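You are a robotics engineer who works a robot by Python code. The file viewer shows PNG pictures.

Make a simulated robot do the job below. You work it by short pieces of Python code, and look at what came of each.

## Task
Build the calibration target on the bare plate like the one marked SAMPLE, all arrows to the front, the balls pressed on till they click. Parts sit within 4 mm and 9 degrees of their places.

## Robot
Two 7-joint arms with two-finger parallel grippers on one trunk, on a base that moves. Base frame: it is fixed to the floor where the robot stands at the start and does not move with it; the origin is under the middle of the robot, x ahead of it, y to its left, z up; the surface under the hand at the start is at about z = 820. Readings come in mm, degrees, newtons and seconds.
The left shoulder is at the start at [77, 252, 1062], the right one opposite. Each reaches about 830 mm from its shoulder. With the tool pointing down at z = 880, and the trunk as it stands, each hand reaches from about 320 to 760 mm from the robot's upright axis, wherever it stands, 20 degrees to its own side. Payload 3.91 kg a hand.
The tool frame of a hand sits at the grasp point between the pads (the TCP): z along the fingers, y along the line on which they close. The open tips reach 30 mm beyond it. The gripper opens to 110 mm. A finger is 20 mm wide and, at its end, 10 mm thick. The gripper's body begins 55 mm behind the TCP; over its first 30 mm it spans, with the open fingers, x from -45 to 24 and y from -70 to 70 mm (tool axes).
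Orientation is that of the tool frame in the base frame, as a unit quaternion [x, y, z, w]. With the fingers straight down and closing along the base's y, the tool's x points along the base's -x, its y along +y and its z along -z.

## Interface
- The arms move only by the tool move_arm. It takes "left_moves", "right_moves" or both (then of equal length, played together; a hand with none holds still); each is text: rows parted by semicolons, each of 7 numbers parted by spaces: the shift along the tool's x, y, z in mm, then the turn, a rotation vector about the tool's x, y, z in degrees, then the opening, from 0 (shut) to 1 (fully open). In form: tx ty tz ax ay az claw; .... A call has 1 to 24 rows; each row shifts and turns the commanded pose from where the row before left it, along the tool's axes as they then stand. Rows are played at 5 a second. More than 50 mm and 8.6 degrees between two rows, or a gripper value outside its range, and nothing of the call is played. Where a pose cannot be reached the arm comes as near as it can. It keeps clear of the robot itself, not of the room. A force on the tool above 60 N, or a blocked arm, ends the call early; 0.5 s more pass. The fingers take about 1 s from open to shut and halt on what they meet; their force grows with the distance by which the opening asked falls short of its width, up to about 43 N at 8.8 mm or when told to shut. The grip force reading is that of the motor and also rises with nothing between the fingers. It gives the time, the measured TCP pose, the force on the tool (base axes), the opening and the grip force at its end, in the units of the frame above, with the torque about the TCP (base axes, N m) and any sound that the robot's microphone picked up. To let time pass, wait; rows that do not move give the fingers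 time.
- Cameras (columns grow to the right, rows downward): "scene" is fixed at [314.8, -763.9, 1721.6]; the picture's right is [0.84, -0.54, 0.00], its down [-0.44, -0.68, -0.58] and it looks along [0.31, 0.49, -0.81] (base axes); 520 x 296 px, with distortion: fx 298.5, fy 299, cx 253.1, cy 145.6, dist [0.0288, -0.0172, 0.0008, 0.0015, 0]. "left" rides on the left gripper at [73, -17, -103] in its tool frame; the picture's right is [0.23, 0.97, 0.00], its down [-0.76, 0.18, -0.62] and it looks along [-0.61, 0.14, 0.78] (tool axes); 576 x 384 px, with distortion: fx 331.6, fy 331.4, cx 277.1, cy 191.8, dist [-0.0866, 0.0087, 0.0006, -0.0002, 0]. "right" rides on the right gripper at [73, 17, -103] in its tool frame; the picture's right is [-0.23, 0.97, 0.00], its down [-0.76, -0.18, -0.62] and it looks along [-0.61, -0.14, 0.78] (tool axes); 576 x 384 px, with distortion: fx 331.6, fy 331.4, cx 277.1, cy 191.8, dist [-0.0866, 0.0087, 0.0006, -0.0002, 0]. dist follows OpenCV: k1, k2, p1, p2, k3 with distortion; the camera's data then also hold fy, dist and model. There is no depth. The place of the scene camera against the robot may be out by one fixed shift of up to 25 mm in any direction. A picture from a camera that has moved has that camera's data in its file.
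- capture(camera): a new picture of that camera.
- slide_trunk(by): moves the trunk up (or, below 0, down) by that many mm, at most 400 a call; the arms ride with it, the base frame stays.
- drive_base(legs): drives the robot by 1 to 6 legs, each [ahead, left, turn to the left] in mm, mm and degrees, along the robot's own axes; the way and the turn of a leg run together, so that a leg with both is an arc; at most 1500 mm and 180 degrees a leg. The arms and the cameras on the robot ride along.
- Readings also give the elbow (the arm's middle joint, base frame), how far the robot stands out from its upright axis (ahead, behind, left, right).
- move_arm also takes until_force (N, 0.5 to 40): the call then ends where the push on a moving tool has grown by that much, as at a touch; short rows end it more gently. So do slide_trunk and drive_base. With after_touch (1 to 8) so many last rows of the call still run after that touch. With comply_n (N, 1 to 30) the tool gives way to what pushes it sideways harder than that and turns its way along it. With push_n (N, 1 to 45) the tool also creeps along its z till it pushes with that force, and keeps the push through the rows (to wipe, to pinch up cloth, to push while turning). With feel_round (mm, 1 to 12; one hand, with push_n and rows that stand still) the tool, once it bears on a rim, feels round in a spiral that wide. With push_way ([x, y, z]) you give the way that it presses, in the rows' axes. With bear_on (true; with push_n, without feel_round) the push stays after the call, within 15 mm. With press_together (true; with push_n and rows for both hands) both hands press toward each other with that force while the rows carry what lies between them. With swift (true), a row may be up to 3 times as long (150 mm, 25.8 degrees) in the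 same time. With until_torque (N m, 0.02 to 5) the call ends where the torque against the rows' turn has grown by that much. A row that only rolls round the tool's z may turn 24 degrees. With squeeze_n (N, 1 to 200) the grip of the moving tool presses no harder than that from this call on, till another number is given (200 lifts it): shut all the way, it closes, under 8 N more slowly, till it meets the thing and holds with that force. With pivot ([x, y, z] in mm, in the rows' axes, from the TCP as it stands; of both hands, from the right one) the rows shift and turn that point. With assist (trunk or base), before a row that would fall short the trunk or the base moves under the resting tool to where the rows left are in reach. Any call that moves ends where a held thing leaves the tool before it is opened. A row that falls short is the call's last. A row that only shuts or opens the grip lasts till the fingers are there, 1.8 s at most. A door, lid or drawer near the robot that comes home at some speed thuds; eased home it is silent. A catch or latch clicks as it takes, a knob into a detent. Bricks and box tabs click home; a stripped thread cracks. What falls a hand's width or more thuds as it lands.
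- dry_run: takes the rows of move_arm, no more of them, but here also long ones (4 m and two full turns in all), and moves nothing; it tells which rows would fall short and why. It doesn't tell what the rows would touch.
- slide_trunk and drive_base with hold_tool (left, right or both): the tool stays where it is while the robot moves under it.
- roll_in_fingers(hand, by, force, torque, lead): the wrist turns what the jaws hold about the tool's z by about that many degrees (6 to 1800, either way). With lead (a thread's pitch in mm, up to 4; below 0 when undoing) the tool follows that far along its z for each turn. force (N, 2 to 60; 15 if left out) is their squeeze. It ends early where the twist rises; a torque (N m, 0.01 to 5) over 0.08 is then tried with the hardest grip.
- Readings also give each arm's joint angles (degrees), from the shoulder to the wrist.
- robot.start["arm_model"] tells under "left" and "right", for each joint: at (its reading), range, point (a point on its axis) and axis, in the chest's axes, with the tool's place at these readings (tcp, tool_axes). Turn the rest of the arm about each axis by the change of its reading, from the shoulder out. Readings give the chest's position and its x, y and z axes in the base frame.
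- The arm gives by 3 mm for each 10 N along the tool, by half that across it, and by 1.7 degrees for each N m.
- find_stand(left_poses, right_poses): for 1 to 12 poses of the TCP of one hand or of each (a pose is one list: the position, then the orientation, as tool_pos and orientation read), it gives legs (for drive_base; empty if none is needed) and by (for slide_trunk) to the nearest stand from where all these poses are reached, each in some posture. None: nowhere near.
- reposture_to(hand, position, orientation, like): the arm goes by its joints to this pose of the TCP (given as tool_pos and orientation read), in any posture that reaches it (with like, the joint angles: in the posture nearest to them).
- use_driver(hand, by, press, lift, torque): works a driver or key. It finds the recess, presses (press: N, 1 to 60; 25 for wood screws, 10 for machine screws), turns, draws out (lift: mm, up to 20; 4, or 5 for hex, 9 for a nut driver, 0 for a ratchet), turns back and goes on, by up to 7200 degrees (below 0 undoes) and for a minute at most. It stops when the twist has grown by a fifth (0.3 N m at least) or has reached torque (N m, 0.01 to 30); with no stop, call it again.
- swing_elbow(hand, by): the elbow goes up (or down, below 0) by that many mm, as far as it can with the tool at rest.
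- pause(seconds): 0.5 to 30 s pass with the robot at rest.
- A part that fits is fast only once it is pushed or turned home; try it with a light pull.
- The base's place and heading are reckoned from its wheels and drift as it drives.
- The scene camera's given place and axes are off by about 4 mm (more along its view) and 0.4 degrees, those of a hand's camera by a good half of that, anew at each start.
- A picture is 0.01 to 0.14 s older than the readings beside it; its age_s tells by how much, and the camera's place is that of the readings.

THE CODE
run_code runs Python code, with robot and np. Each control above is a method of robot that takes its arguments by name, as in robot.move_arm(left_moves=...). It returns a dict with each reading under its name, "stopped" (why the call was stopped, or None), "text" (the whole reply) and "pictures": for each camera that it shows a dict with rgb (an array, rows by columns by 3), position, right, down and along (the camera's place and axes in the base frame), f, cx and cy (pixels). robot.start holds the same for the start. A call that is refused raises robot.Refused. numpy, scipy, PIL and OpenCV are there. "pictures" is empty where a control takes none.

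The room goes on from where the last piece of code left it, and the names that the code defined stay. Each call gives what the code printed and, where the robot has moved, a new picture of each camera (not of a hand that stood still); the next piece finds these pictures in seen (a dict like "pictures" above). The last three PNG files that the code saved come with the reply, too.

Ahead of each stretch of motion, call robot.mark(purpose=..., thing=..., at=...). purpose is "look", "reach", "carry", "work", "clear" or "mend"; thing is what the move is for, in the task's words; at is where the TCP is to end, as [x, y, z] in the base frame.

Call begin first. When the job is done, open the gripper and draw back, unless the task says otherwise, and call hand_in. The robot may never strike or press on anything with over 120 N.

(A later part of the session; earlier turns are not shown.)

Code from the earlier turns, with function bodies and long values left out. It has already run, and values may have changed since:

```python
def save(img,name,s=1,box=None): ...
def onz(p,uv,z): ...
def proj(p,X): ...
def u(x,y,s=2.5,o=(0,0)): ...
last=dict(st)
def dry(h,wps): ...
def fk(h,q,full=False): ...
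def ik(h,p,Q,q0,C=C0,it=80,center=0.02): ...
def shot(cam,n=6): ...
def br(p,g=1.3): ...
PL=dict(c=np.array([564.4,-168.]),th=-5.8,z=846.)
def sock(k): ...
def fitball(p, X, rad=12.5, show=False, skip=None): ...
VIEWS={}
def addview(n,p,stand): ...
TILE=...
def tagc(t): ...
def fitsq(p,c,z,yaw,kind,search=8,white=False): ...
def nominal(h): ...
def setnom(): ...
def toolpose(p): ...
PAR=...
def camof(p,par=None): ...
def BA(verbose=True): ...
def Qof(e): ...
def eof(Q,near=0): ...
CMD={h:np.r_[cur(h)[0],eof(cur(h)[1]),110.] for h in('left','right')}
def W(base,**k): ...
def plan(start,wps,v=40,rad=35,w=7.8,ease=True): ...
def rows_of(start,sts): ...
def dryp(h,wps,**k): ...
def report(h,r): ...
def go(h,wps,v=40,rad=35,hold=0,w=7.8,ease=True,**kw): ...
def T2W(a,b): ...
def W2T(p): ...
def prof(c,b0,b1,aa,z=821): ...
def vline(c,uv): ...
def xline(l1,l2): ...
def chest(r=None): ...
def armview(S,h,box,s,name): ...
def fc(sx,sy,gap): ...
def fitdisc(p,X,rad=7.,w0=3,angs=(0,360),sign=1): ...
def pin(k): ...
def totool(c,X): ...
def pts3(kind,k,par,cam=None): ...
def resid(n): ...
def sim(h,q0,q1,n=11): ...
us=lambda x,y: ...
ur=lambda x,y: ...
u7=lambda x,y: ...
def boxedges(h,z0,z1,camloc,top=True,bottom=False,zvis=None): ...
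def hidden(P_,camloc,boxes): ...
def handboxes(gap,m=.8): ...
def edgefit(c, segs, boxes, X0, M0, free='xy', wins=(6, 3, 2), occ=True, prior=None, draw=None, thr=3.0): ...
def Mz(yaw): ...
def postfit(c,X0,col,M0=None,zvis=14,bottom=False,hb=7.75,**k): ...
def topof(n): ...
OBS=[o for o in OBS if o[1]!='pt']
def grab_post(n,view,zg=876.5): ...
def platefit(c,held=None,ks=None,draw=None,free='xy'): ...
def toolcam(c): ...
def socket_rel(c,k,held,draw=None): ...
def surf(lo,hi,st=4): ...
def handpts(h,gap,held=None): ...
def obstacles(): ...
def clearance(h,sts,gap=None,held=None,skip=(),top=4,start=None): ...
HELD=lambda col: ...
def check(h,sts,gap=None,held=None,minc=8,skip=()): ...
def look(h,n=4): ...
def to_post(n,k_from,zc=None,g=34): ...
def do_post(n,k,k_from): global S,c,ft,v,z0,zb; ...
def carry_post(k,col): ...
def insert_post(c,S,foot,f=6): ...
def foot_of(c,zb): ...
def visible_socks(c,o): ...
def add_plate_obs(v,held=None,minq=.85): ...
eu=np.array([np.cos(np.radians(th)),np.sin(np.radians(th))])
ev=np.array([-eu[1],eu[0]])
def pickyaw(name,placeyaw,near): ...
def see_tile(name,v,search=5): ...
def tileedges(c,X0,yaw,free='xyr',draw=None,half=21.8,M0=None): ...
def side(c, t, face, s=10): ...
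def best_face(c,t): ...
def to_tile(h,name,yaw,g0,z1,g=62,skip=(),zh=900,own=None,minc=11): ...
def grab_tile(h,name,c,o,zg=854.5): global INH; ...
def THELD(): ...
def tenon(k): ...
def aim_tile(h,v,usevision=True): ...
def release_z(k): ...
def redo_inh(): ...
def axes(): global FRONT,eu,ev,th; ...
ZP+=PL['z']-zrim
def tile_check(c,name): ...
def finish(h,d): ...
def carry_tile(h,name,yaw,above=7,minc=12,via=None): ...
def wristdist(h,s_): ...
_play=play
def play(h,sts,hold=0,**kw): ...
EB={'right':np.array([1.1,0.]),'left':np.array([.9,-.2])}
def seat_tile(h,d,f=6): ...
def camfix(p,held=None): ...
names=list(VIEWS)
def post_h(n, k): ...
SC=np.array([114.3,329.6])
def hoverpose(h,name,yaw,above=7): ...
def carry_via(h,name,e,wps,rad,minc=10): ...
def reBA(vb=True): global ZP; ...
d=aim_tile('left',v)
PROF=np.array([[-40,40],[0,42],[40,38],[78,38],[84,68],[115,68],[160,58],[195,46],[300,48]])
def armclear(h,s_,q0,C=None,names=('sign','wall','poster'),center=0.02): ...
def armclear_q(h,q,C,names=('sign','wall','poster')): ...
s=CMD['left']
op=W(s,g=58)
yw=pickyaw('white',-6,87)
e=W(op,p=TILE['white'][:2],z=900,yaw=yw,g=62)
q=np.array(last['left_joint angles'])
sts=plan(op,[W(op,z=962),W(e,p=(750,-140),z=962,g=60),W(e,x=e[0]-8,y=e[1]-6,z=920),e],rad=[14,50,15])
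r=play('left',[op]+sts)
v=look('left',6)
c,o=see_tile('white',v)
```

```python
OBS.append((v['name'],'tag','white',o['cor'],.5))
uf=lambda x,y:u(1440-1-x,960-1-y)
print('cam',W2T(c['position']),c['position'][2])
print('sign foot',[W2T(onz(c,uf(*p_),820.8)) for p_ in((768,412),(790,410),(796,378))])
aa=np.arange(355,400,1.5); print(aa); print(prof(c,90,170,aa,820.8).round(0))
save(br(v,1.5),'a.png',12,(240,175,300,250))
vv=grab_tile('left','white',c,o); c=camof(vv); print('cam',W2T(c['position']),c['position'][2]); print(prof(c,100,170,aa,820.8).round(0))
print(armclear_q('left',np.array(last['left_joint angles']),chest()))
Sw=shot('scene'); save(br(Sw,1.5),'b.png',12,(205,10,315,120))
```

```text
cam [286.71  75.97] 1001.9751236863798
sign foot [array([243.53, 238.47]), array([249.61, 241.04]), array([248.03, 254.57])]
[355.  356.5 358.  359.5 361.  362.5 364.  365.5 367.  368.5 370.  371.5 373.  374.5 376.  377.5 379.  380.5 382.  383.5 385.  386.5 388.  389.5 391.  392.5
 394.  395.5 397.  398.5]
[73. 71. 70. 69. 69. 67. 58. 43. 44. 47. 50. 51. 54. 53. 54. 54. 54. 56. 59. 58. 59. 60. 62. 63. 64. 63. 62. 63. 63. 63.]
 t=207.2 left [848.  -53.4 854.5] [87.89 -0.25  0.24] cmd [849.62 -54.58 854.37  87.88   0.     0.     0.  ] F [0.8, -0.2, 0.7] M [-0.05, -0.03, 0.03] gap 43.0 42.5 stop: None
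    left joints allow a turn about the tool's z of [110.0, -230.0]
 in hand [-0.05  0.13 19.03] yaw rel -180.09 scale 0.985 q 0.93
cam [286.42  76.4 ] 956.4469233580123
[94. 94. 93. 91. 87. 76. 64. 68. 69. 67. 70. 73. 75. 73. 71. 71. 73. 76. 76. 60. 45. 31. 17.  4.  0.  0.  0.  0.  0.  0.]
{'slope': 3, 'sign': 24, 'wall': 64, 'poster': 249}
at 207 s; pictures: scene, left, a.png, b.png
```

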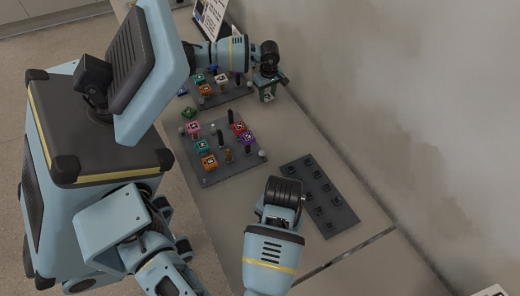

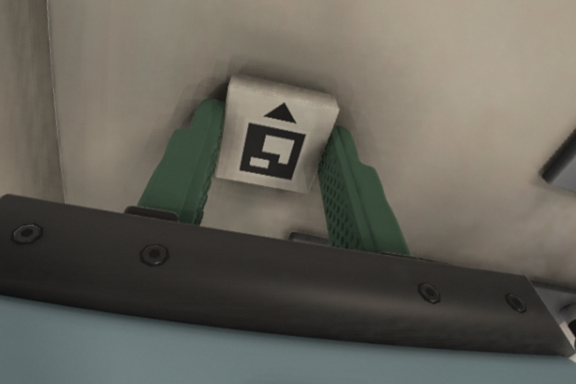

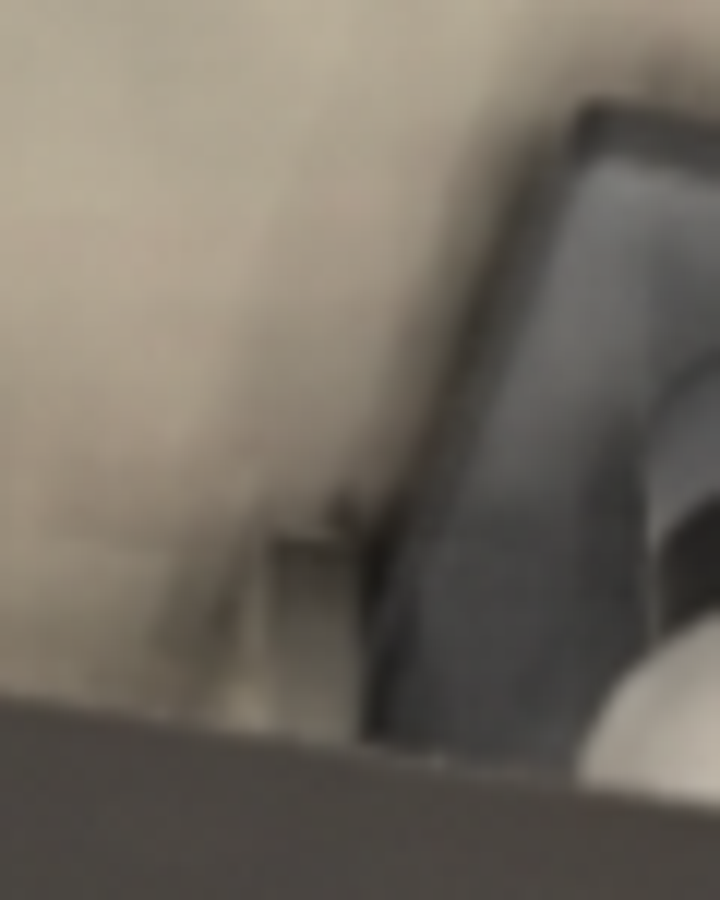

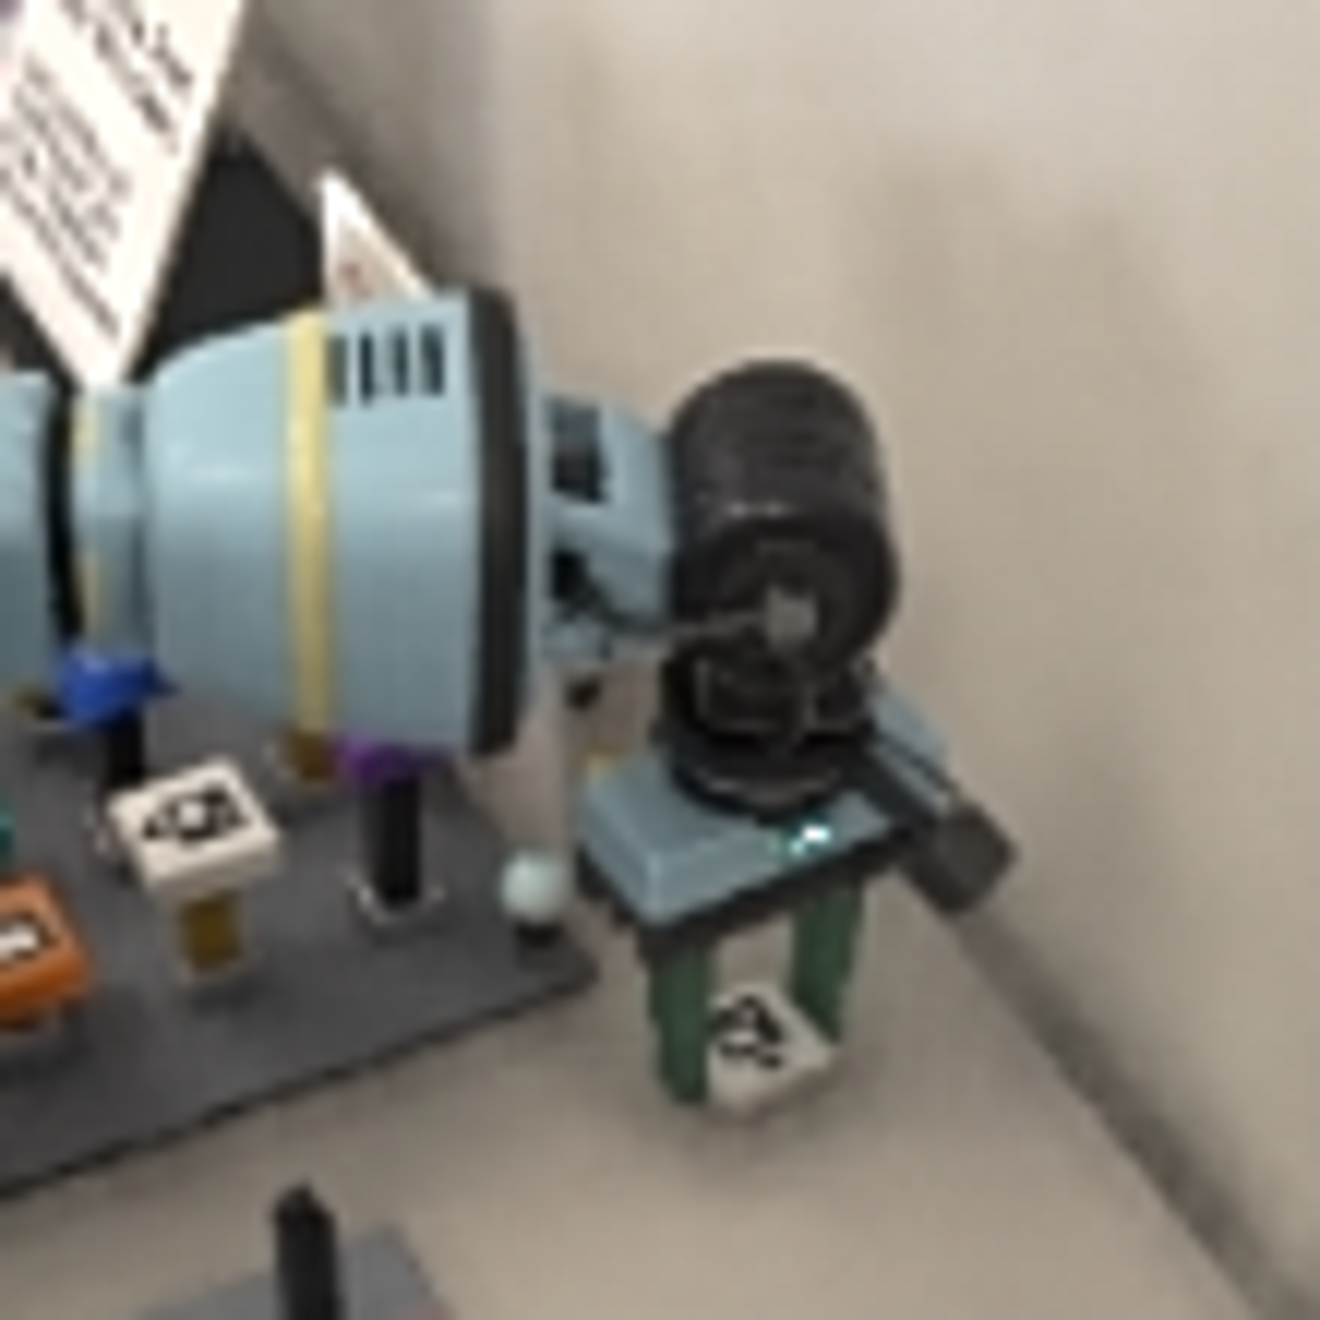

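```python
s=CMD['left']; e=hoverpose('left','white',-6)
v=carry_via('left','white',e,[W(s,dz=35,y=s[1]-3),W(s,p=(755,-115,982),yaw=58),W(e,z=982,yaw=e[3]+3)],[22,50,24])
d=aim_tile('left',v)
```

```text
17 [630, 625, 607, 590, 574, 559, 543, 528, 514, 502, 490, 481, 473, 466, 463, 463, 462]
 clearance [(18.3, ('held', 'tileBR'), [586.0, -224.0, 981.0, 5.0]), (23.0, ('finger', 'tileBR'), [636.0, -192.0, 982.0, 21.0])]
 t=210.9 left [ 558.9 -239.6  939.3] [-5.96  0.02 -0.34] cmd [ 559.61 -241.31  937.92   -5.9     0.      0.      0.  ] F [0.2, -0.7, 0.7] M [0.02, -0.01, -0.01] gap 43.0 42.8 stop: None
    left joints allow a turn about the tool's z of [80.0, -280.0]
 tile moved in hand by [-0.1  -0.11] scale 0.986 q 0.87
 plate fit (array([-0.14,  0.51, -0.7 ]), 267, np.float64(0.91))
 offset to tenon [ 1.61 -0.44 -7.93]
at 211 s; pictures: scene, left, b.png
```

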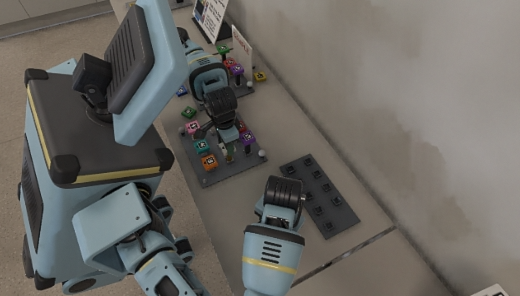

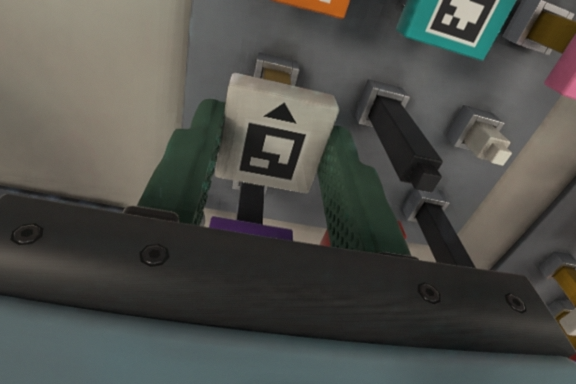

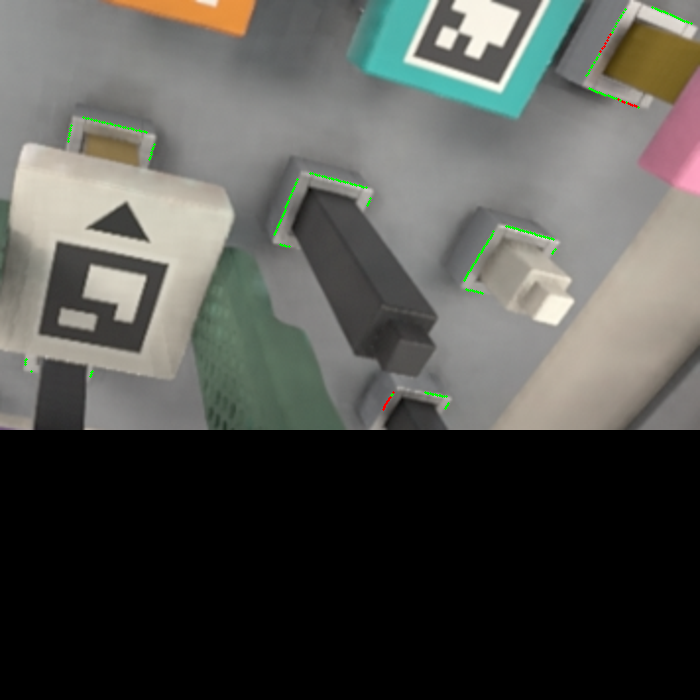

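```python
EB['left']=np.array([.6,.2]); add_plate_obs(v,THELD(),.8)
v=finish('left',d); d=aim_tile('left',v)
```

```text
L162 [-0.11  0.54 -0.72  0.06] 267 0.91 ['FL', 'ML', 'MM', 'MR', 'BL', 'BM', 'BR']
 lag [-0.96  1.07] shift [ 0.83 -0.01]
 t=213.2 left [ 559.6 -241.6  923.5] [-5.84  0.02 -0.34] cmd [ 560.44 -241.32  923.5    -5.9     0.      0.      0.  ] F [-0.5, 0.9, 0.4] M [0.0, 0.02, 0.06] gap 43.0 43.0 stop: stopped in row 8 (left hand): the force on the tool changed by as much as was asked; the commanded pose now lies on the row's line, as far along as the tool got
    left joints allow a turn about the tool's z of [80.0, -280.0]
 depth on tenon 6.5
 tile top [ 559.97 -240.95  903.94] height error -0.0
 tile moved in hand by [-0.12 -0.12] scale 0.987 q 0.84
 plate fit (array([-0.25,  0.46,  0.51]), 242, np.float64(0.89))
 offset to tenon [0.24 0.2  8.33]
at 213 s; pictures: scene, left, b.png
```

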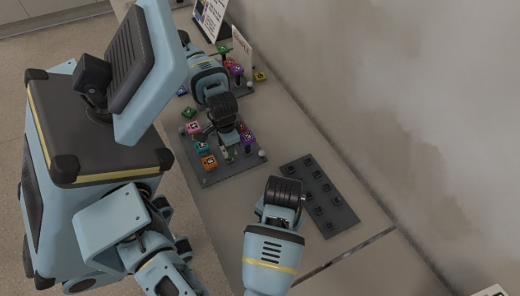

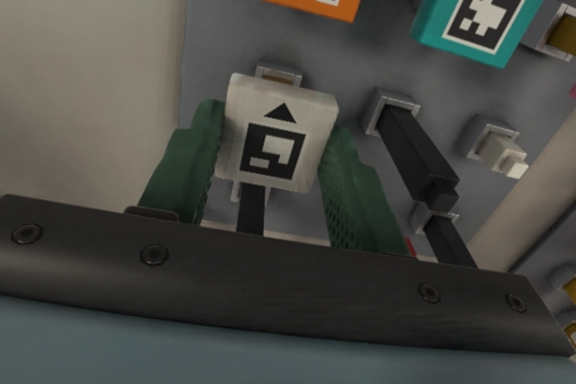

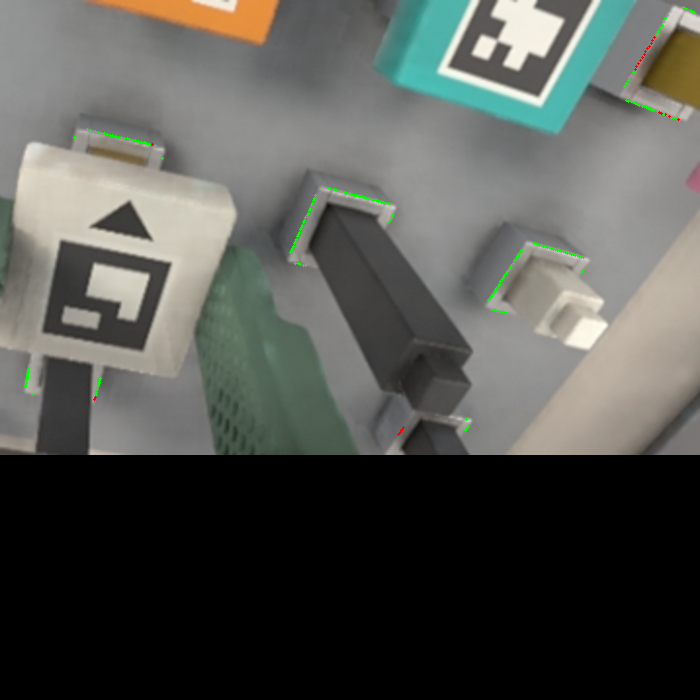

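```python
yw=pickyaw('blue',84,0); print(yw)
v=to_tile('left','blue',yw,58,release_z('MR')+14,skip=('postMR',))
c,o=see_tile('blue',v); assert o['q']>.85; OBS.append((v['name'],'tag','blue',o['cor'],.4))
print(clearance('left',[W(CMD['left'],z=854)],skip=('looseblue',)))
v=grab_tile('left','blue',c,o)
v=carry_tile('left','blue',84)
d=aim_tile('left',v)
```

```text
-1.572407323917318
 zc 967.9871639683322 15 [(6.2, ('finger', 'tileMR'), [560.0, -241.0, 937.0, -6.0]), (15.1, ('finger', 'postMM'), [561.0, -217.0, 966.0, -6.0])]
 clearance [(6.2, ('finger', 'tileMR'), [560.0, -241.0, 937.0, -6.0]), (15.1, ('finger', 'postMM'), [561.0, -217.0, 966.0, -6.0])]
 t=217.1 left [561.2 175.5 896.7] [-1.95  0.12 -0.11] cmd [562.06 175.31 900.    -1.57   0.     0.    62.  ] F [0.1, -0.7, -0.7] M [0.0, -0.01, 0.0] gap 61.2 0.1 stop: None
    left joints allow a turn about the tool's z of [40.0, -300.0]
 tag blue [-0.67  1.1 ] yaw 88.4 scale 0.991 q 0.97
[(21.3, ('body', 'sampleFL'), [562.0, 175.0, 854.0, -2.0]), (35.1, ('body', 'sampleFM'), [562.0, 175.0, 854.0, -2.0]), (42.2, ('body', 'sampleFR'), [562.0, 175.0, 854.0, -2.0])]
 t=219.0 left [563.9 175.6 852.9] [-1.37  0.12 -0.11] cmd [561.94 176.05 855.61  -1.24   0.     0.     0.  ] F [0.0, -0.4, 0.2] M [-0.02, 0.03, -0.04] gap 43.2 43.3 stop: None
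    left joints allow a turn about the tool's z of [40.0, -300.0]
 in hand [-0.16  0.48 17.42] yaw rel 89.83 scale 0.989 q 0.92
 place yaw 84.2
 zc 988.3078491790036 [17] [(30.3, ('finger', 'tileBM'), [568.0, -170.0, 960.0, 84.0]), (30.5, ('body', 'sampleFL'), [562.0, 176.0, 869.0, -1.0])]
 clearance [(30.3, ('finger', 'tileBM'), [568.0, -170.0, 960.0, 84.0]), (30.5, ('body', 'sampleFL'), [562.0, 176.0, 869.0, -1.0])]
 t=222.7 left [ 567.3 -169.4  958.5] [84.25 -0.    0.  ] cmd [ 567.65 -169.79  960.31   84.18    0.      0.      0.  ] F [0.0, 0.2, -0.2] M [-0.01, 0.02, -0.03] gap 43.2 43.1 stop: None
    left joints allow a turn about the tool's z of [170.0, -190.0]
 tile moved in hand by [-0.09  0.01] scale 0.990 q 0.96
 plate fit (array([ 0.83, -0.16, -0.38]), 90, np.float64(1.0))
 offset to tenon [ 1.51 -0.   -6.02]
at 223 s; pictures: scene, left, b.png
```

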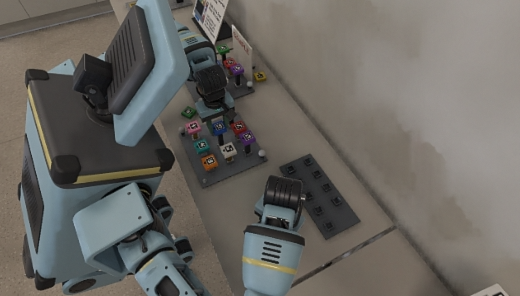

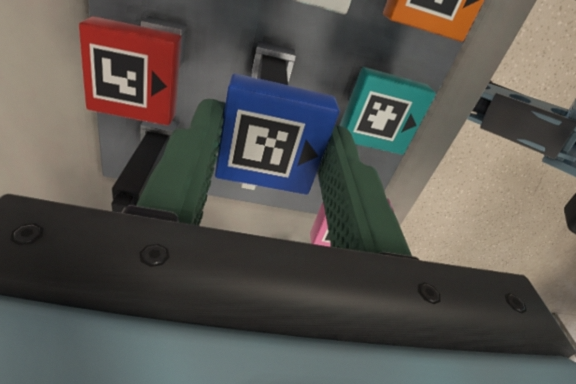

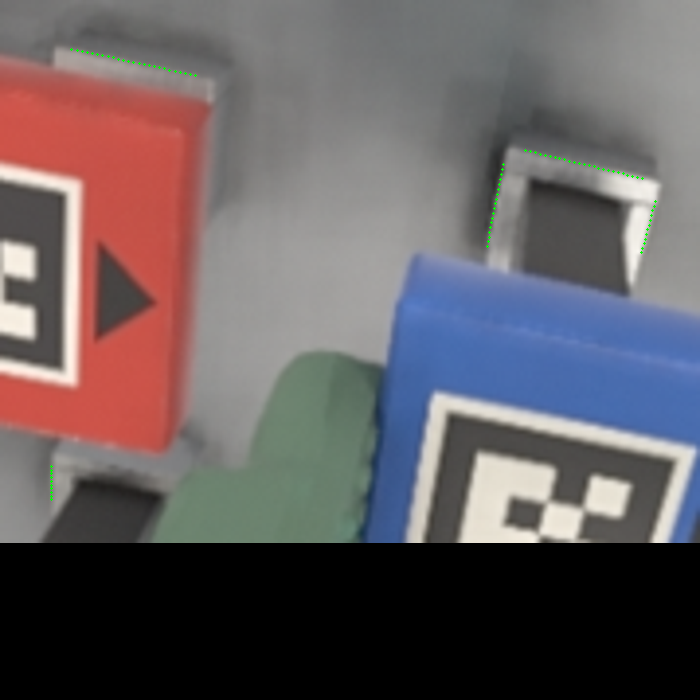

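```python
for nm in('red','teal'): tile_check(camof(v),nm)
v=finish('left',d); d=aim_tile('left',v)
```

```text
placed red off [-0.1  -0.31] yaw off -0.4 scale 0.986 q 0.99
 placed teal off [ 1.08 -0.  ] yaw off -0.1 scale 0.987 q 0.99
 lag [-0.2  -0.19] shift [ 1.11 -0.19]
 t=224.9 left [ 567.8 -169.9  945.9] [84.25 -0.    0.  ] cmd [ 568.76 -169.98  945.9    84.18    0.      0.      0.  ] F [-0.7, -0.3, 0.5] M [0.05, 0.02, 0.04] gap 43.2 43.1 stop: stopped in row 8 (left hand): the force on the tool changed by as much as was asked; the commanded pose now lies on the row's line, as far along as the tool got
    left joints allow a turn about the tool's z of [170.0, -190.0]
 depth on tenon 8.4
 tile top [ 567.23 -169.99  928.31] height error 0.3
 tile moved in hand by [-0.09  0.  ] scale 0.990 q 0.96
 plate fit (array([-0.61,  0.07, -0.52]), 81, np.float64(1.0))
 offset to tenon [0.21 0.5  7.19]
at 225 s; pictures: scene, left, b.png
```

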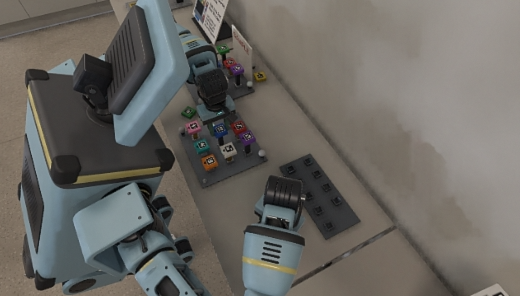

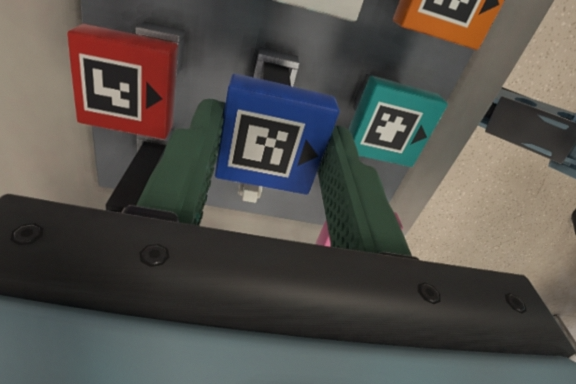

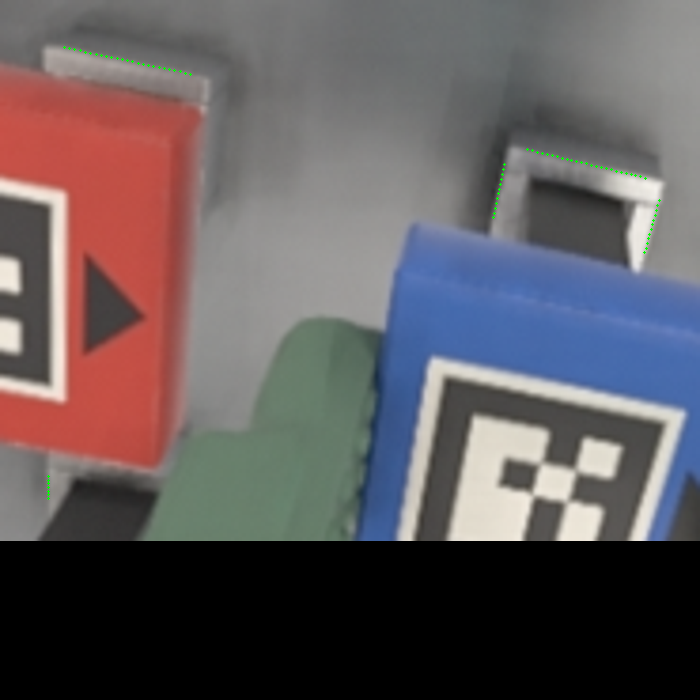

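```python
_obs=obstacles
def obstacles():
    B=_obs(); B['splate']=(np.r_[SC-126,815],np.r_[SC+126,827]); B['plate']=(np.array([-126,-126,815.]),np.array([126,126,827.]))
    B['sign']=(np.array([241,239,820.]),np.array([248.5,420,1016.])); return B
yw=pickyaw('green',84,200); print(yw)
e=W(CMD['left'],p=TILE['green'][:2],z=900,yaw=yw,g=62); print(clearance('left',[W(e,z=854)],start=e,skip=('loosegreen',)))
v=to_tile('left','green',yw,58,release_z('MM'),skip=('postMM',))
c,o=see_tile('green',v); assert o['q']>.85; OBS.append((v['name'],'tag','green',o['cor'],.4))
v=grab_tile('left','green',c,o)
```

```text
206.74235160215582
[(18.8, ('finger', 'splate'), [539.0, 45.0, 854.0, 207.0]), (23.9, ('finger', 'sballFR'), [539.0, 45.0, 891.0, 207.0]), (55.3, ('body', 'sampleFR'), [539.0, 45.0, 854.0, 207.0])]
 zc 977.9871639683322 19 [(5.1, ('finger', 'tileMM'), [569.0, -170.0, 959.0, 84.0]), (23.9, ('finger', 'sballFR'), [539.0, 45.0, 900.0, 207.0])]
 clearance [(5.1, ('finger', 'tileMM'), [569.0, -170.0, 959.0, 84.0]), (23.9, ('finger', 'sballFR'), [539.0, 45.0, 900.0, 207.0])]
 t=229.6 left [539.1  45.2 897.7] [206.6  -0.    0. ] cmd [539.11  45.05 900.   206.74   0.     0.    62.  ] F [-0.3, 0.1, 0.2] M [0.02, 0.0, -0.01] gap 61.3 0.1 stop: None
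    left joints allow a turn about the tool's z of [270.0, -70.0]
 tag green [0.74 0.1 ] yaw -63.4 scale 0.991 q 0.94
 t=231.6 left [538.8  46.6 853.7] [206.6    0.11  -0.03] cmd [539.35  45.37 855.28 206.75   0.     0.     0.  ] F [-0.2, 0.5, 0.2] M [0.02, 0.0, -0.01] gap 43.5 43.3 stop: None
    left joints allow a turn about the tool's z of [270.0, -60.0]
 in hand [ 0.15  0.48 18.25] yaw rel -269.96 scale 0.988 q 0.86
at 232 s; pictures: scene, left
```

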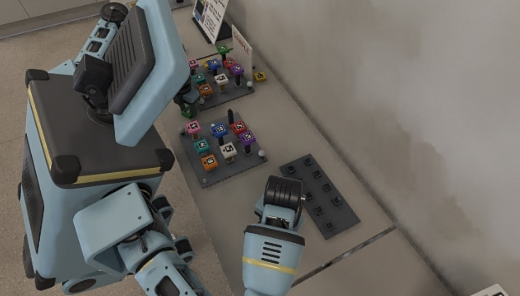

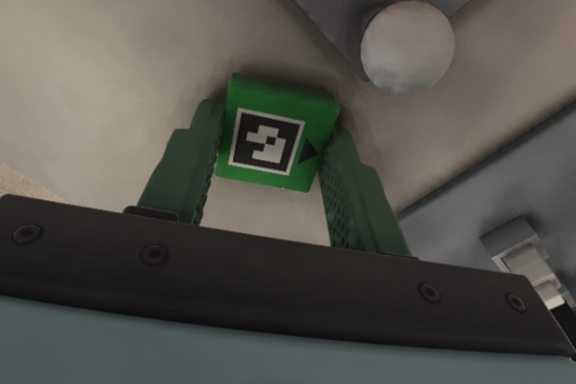

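```python
import inspect
print(CMD)
v=carry_tile('left','green',84); d=aim_tile('left',v)
```

```text
{'left': array([539.35,  45.37, 855.28, 206.75,   0.  ,   0.  ,   0.  ]), 'right': array([ 520., -570.,  975.,   20.,    0.,    0.,   70.])}
 place yaw 84.0
 zc 989.1360420262131 [20] [(11.9, ('held', 'splate'), [539.0, 45.0, 869.0, 207.0]), (14.1, ('held', 'sballFR'), [539.0, 45.0, 869.0, 207.0])]
 clearance [(11.9, ('held', 'splate'), [539.0, 45.0, 869.0, 207.0]), (14.1, ('held', 'sballFR'), [539.0, 45.0, 869.0, 207.0])]
 t=236.0 left [ 646.2 -107.4  959.6] [83.92 -0.15 -0.17] cmd [ 646.81 -105.39  961.14   83.97    0.      0.      0.  ] F [0.8, 0.0, -0.2] M [-0.02, -0.02, -0.01] gap 43.5 42.8 stop: None
    left joints allow a turn about the tool's z of [150.0, -210.0]
 tile moved in hand by [0.03 0.01] scale 0.988 q 0.95
 plate fit (array([ 1.22, -1.09,  0.71]), 182, np.float64(0.95))
 offset to tenon [ 1.83  0.32 -5.06]
at 236 s; pictures: scene, left, b.png
```

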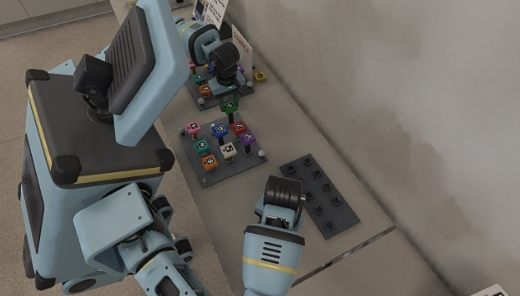

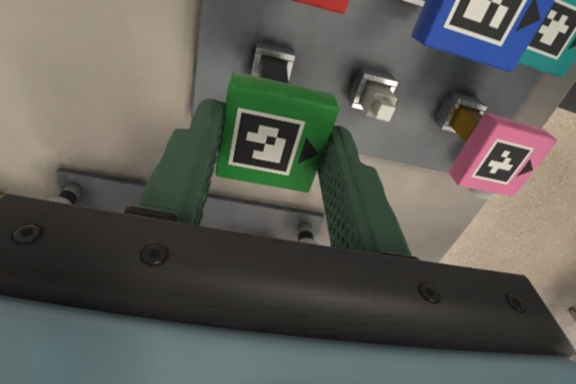

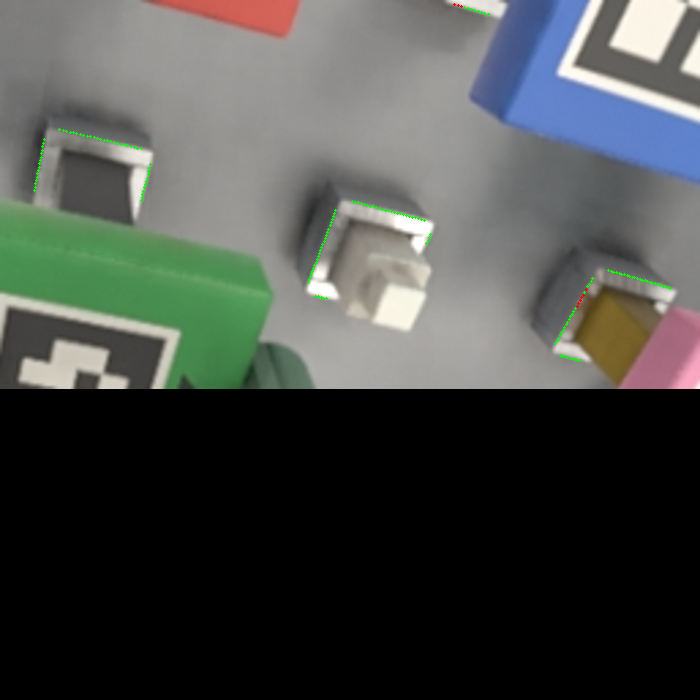

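```python
v=finish('left',d)
```

```text
lag [-0.36 -1.14] shift [ 1.35 -0.36]
 t=238.3 left [ 646.7 -106.1  945.3] [84.   -0.15 -0.17] cmd [ 648.15 -105.75  945.3    83.97    0.      0.      0.  ] F [-0.2, -0.5, 0.3] M [0.04, 0.01, -0.01] gap 43.5 43.0 stop: stopped in row 8 (left hand): the force on the tool changed by as much as was asked; the commanded pose now lies on the row's line, as far along as the tool got
    left joints allow a turn about the tool's z of [150.0, -210.0]
 depth on tenon 10.8
 tile top [ 646.83 -106.34  927.25] height error -0.7
at 238 s; pictures: scene, left
```

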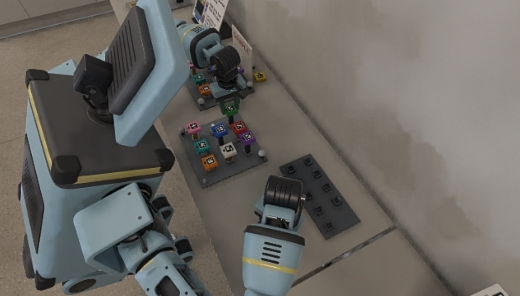

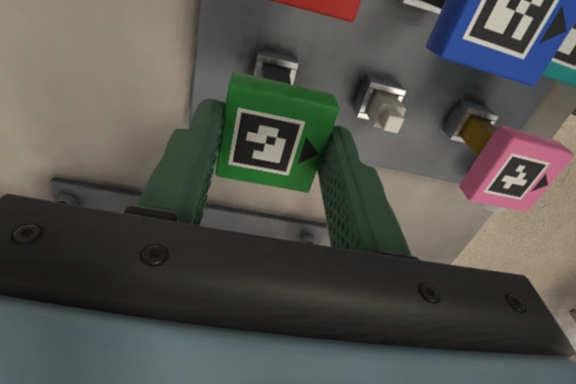

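```python
print(list(VIEWS.keys()) if isinstance(VIEWS,dict) else [x['name'] for x in VIEWS])
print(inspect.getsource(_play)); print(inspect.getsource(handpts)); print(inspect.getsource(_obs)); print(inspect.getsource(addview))
print(PROF); print(obstacles())
sc=shot('scene',10); save(sc['rgb'],'a.png',6,(170,0,310,130))
print({k:v for k,v in last.items() if k not in('text',)})
```

```text
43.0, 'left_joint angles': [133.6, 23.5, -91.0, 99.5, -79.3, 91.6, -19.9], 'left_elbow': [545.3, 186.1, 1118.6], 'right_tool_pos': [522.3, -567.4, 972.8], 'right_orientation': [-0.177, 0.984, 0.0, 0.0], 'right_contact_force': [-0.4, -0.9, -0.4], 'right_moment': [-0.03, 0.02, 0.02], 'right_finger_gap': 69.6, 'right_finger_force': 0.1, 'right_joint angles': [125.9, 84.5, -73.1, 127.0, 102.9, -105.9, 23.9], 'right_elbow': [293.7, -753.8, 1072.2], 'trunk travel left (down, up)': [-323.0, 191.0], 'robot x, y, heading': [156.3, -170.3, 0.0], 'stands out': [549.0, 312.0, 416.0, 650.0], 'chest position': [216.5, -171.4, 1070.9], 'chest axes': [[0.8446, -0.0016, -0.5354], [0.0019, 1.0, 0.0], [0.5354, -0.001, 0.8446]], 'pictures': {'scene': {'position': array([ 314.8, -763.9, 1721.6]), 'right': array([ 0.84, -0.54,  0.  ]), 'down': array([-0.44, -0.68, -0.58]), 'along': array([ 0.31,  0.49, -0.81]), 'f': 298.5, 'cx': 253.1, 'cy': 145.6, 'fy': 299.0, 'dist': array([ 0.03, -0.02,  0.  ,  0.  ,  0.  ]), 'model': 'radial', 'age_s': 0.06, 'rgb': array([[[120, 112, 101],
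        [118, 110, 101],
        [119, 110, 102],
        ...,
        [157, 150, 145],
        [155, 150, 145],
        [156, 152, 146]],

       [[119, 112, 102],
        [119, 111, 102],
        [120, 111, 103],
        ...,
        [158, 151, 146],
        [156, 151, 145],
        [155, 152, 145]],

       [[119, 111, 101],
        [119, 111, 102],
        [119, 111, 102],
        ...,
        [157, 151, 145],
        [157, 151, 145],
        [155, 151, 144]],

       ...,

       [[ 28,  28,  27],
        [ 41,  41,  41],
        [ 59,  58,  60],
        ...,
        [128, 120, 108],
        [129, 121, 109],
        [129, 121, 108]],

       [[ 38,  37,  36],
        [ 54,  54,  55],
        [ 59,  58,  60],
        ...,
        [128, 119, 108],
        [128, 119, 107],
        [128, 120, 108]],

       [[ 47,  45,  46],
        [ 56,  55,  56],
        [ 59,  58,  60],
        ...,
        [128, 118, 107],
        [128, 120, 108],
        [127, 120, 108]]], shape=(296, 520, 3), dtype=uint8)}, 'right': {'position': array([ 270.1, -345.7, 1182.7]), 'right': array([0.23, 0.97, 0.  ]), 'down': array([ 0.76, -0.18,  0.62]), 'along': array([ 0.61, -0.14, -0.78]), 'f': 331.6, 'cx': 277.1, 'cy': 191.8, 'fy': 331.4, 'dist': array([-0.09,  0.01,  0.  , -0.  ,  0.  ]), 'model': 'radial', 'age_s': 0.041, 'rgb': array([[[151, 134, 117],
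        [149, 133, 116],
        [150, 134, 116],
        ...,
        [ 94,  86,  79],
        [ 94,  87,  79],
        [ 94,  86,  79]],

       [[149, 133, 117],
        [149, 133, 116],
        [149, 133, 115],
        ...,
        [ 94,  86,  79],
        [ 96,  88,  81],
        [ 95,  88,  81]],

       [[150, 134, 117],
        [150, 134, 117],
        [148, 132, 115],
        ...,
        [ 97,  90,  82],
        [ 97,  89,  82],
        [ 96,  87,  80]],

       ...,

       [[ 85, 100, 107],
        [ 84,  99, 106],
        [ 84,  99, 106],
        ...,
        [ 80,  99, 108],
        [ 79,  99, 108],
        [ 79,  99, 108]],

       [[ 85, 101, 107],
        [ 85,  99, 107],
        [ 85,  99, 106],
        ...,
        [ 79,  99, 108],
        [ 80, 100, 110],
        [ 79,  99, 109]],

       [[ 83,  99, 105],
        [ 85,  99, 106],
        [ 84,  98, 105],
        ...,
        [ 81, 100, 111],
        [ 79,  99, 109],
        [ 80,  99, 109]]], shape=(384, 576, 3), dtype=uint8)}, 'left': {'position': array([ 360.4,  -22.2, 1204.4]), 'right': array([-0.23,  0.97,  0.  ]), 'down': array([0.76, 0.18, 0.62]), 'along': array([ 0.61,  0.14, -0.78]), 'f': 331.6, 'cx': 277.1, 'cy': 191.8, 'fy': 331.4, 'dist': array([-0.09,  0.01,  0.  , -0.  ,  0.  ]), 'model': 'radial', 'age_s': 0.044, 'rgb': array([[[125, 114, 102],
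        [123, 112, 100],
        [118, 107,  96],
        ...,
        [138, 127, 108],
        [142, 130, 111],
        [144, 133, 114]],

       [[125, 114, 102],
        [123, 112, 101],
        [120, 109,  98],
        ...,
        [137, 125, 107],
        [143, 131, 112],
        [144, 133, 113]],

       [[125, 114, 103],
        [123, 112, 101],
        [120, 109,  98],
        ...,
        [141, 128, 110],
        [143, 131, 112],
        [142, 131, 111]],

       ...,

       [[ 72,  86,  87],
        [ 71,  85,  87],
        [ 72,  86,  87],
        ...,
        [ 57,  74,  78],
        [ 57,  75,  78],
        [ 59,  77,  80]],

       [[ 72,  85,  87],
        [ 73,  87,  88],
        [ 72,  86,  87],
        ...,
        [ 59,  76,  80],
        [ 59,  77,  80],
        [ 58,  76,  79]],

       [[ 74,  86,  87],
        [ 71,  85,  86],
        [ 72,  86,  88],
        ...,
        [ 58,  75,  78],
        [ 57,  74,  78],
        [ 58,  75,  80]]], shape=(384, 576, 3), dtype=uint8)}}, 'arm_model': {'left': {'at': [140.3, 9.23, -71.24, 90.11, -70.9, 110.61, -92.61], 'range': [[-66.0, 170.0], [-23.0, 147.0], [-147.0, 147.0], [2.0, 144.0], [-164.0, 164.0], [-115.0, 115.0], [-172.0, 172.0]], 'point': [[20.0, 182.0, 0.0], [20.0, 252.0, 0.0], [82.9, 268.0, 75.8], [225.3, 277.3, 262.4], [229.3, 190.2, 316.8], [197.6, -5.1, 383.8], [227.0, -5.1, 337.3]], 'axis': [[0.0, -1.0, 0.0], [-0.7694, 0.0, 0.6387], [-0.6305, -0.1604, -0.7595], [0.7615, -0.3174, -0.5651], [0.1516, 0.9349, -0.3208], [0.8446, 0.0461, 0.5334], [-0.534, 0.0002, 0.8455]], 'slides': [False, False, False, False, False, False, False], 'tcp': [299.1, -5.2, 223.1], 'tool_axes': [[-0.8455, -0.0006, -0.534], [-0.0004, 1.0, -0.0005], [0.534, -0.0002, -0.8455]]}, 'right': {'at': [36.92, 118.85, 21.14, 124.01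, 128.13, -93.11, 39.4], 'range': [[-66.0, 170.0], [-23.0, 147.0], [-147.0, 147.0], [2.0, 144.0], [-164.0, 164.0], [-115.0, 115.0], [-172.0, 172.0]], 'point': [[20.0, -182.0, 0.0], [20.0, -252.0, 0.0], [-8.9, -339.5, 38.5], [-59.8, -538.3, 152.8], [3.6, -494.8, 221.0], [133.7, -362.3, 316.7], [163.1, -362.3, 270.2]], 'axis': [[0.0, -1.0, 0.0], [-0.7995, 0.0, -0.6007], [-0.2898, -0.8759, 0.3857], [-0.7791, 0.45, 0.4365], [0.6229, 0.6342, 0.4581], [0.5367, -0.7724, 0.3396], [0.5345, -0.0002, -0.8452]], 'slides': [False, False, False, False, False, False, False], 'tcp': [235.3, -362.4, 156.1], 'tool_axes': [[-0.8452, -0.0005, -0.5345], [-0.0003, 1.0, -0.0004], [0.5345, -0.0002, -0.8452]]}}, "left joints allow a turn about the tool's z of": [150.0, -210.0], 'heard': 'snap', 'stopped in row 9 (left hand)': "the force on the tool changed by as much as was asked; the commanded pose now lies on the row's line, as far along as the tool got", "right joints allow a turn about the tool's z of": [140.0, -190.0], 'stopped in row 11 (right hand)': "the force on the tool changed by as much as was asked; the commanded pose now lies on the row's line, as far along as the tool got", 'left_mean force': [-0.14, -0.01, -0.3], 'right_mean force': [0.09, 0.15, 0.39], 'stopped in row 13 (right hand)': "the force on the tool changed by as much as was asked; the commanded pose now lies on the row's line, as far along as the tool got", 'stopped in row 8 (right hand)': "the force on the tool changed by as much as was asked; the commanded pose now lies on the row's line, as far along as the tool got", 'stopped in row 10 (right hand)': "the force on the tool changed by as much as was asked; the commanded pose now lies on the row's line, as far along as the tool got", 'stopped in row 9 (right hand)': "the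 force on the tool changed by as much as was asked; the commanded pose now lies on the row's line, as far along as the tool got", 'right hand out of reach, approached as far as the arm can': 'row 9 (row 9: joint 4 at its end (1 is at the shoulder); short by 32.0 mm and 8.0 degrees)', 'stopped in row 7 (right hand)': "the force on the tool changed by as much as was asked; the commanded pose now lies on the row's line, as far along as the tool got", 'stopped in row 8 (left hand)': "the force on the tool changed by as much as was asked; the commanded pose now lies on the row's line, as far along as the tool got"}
at 238 s; pictures: a.png
```

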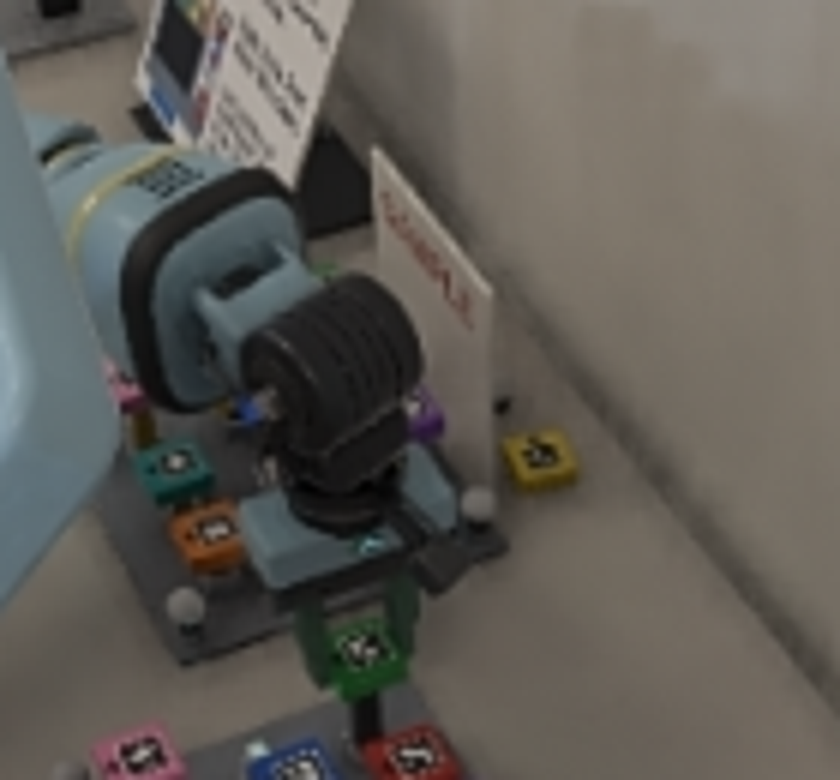

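```python
print(list(VIEWS.keys()))
print(PROF); print({k:(v[0].round().tolist(),v[1].round().tolist()) for k,v in obstacles().items()})
```

```text
['S0', 'L0', 'R0', 'L1', 'R1', 'L2', 'L3', 'R2', 'L4', 'L5', 'L6', 'L7', 'R3', 'R4', 'R5', 'R6', 'R7', 'R8', 'R9', 'R10', 'R11', 'R121', 'R122', 'R123', 'R124', 'R125', 'R126', 'R127', 'R128', 'R129', 'R130', 'R131', 'R132', 'R133', 'R134', 'R135', 'R136', 'R137', 'R138', 'R139', 'R140', 'R141', 'R142', 'R143', 'R144', 'R145', 'R146', 'R147', 'R148', 'R149', 'R150', 'R151', 'R152', 'R153', 'R154', 'R155', 'L156', 'L157', 'L158', 'L159', 'L160', 'L161', 'L162', 'L163', 'L164', 'L165', 'L166', 'L167', 'L168', 'L169', 'L170', 'L171']
[[-40  40]
 [  0  42]
 [ 40  38]
 [ 78  38]
 [ 84  68]
 [115  68]
 [160  58]
 [195  46]
 [300  48]]
{'sockFL': ([-85, 59, 820], [-59, 85, 845]), 'sockFM': ([-85, -13, 820], [-59, 13, 845]), 'sockFR': ([-85, -85, 820], [-59, -59, 845]), 'sockML': ([-13, 59, 820], [13, 85, 845]), 'sockMM': ([-13, -13, 820], [13, 13, 845]), 'sockMR': ([-13, -85, 820], [13, -59, 845]), 'sockBL': ([59, 59, 820], [85, 85, 845]), 'sockBM': ([59, -13, 820], [85, 13, 845]), 'sockBR': ([59, -85, 820], [85, -59, 845]), 'postBL': ([64.0, 64.0, 820.0], [80.0, 80.0, 921.0]), 'tileBL': ([49.0, 49.0, 913.0], [95.0, 95.0, 929.0]), 'postML': ([-8.0, 64.0, 820.0], [8.0, 80.0, 873.0]), 'postFL': ([-80.0, 64.0, 820.0], [-64.0, 80.0, 897.0]), 'tileFL': ([-95.0, 49.0, 889.0], [-49.0, 95.0, 905.0]), 'postBM': ([64.0, -8.0, 820.0], [80.0, 8.0, 897.0]), 'tileBM': ([49.0, -23.0, 889.0], [95.0, 23.0, 905.0]), 'postMM': ([-8.0, -8.0, 820.0], [8.0, 8.0, 921.0]), 'tileMM': ([-23.0, -23.0, 913.0], [23.0, 23.0, 929.0]), 'postFM': ([-80.0, -8.0, 820.0], [-64.0, 8.0, 873.0]), 'tileFM': ([-95.0, -23.0, 865.0], [-49.0, 23.0, 881.0]), 'postBR': ([64.0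, -80.0, 820.0], [80.0, -64.0, 921.0]), 'tileBR': ([49.0, -95.0, 913.0], [95.0, -49.0, 929.0]), 'postMR': ([-8.0, -80.0, 820.0], [8.0, -64.0, 897.0]), 'tileMR': ([-23.0, -95.0, 889.0], [23.0, -49.0, 905.0]), 'postFR': ([-80.0, -80.0, 820.0], [-64.0, -64.0, 873.0]), 'tileFR': ([-95.0, -95.0, 865.0], [-49.0, -49.0, 881.0]), 'ballBR': ([96.0, -124.0, 820.0], [120.0, -100.0, 871.0]), 'ballFL': ([-120.0, 100.0, 820.0], [-96.0, 124.0, 871.0]), 'looseyellow': ([273.0, 244.0, 820.0], [325.0, 296.0, 836.0]), 'sampleFL': ([19.0, 379.0, 820.0], [65.0, 425.0, 906.0]), 'sampleFM': ([19.0, 307.0, 820.0], [65.0, 353.0, 882.0]), 'sampleFR': ([19.0, 235.0, 820.0], [65.0, 281.0, 882.0]), 'sampleML': ([91.0, 379.0, 820.0], [137.0, 425.0, 882.0]), 'sampleMM': ([91.0, 307.0, 820.0], [137.0, 353.0, 930.0]), 'sampleMR': ([91.0, 235.0, 820.0], [137.0, 281.0, 906.0]), 'sampleBL': ([163.0, 379.0, 820.0], [209.0, 425.0, 930.0]), 'sampleBM': ([163.0, 307.0, 820.0], [209.0, 353.0, 906.0]), 'sampleBR': ([163.0, 235.0, 820.0], [209.0, 281.0, 930.0]), 'sballFL': ([-6.0, 429.0, 820.0], [19.0, 454.0, 871.0]), 'sballFR': ([-6.0, 205.0, 820.0], [19.0, 230.0, 871.0]), 'sballBR': ([210.0, 205.0, 820.0], [235.0, 230.0, 871.0]), 'sign': ([241.0, 239.0, 820.0], [248.0, 420.0, 1016.0]), 'wall': ([382.0, -2000.0, 0.0], [500.0, 2000.0, 2500.0]), 'poster': ([150.0, 520.0, 820.0], [385.0, 800.0, 1200.0]), 'splate': ([-12.0, 204.0, 815.0], [240.0, 456.0, 827.0]), 'plate': ([-126.0, -126.0, 815.0], [126.0, 126.0, 827.0])}
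at 238 s; pictures: none, as the robot has not moved
```

```python
for n,vv in VIEWS.items():
    if n[0]!='L': continue
    c=camof(vv); X=np.r_[T2W(300,300),830]; d=(X-c['position']); 
    if d@c['along']<0.5*np.linalg.norm(d): continue
    uv=proj(c,X)
    if -30<uv[0]<606 and -30<uv[1]<400: print(n,np.r_[W2T(c['position']),c['position'][2]].round(),uv.round())
```

```text
L0 [-216.  124. 1203.] [274. 294.]
L1 [ -46.  -27. 1203.] [390. 254.]
L2 [ 111.  -52. 1132.] [458. 236.]
L3 [ 112.  -55. 1005.] [506. 320.]
L4 [  85. -116. 1007.] [596. 307.]
L6 [-182.   94. 1013.] [339. 392.]
L7 [-123.  291. 1104.] [ 78. 263.]
L158 [  86.  -67. 1041.] [ 22. 291.]
L159 [  87.  -69. 1025.] [ 16. 305.]
L160 [ 287.   76. 1002.] [180. 266.]
L161 [286.  76. 956.] [164. 315.]
L162 [ -71.  -86. 1040.] [483. 349.]
L163 [ -69.  -87. 1024.] [488. 358.]
L164 [-110.  323.  999.] [152. 361.]
L170 [  86.    2. 1061.] [ 15. 237.]
L171 [  87.    3. 1047.] [  8. 246.]
at 238 s; pictures: none, as the robot has not moved
```

```python
save(VIEWS['L160']['rgb'],'a.png',2); save(VIEWS['L7']['rgb'],'b.png',2); save(VIEWS['L2']['rgb'],'c.png',2)
```

```text
at 238 s; pictures: a.png, b.png, c.png
```

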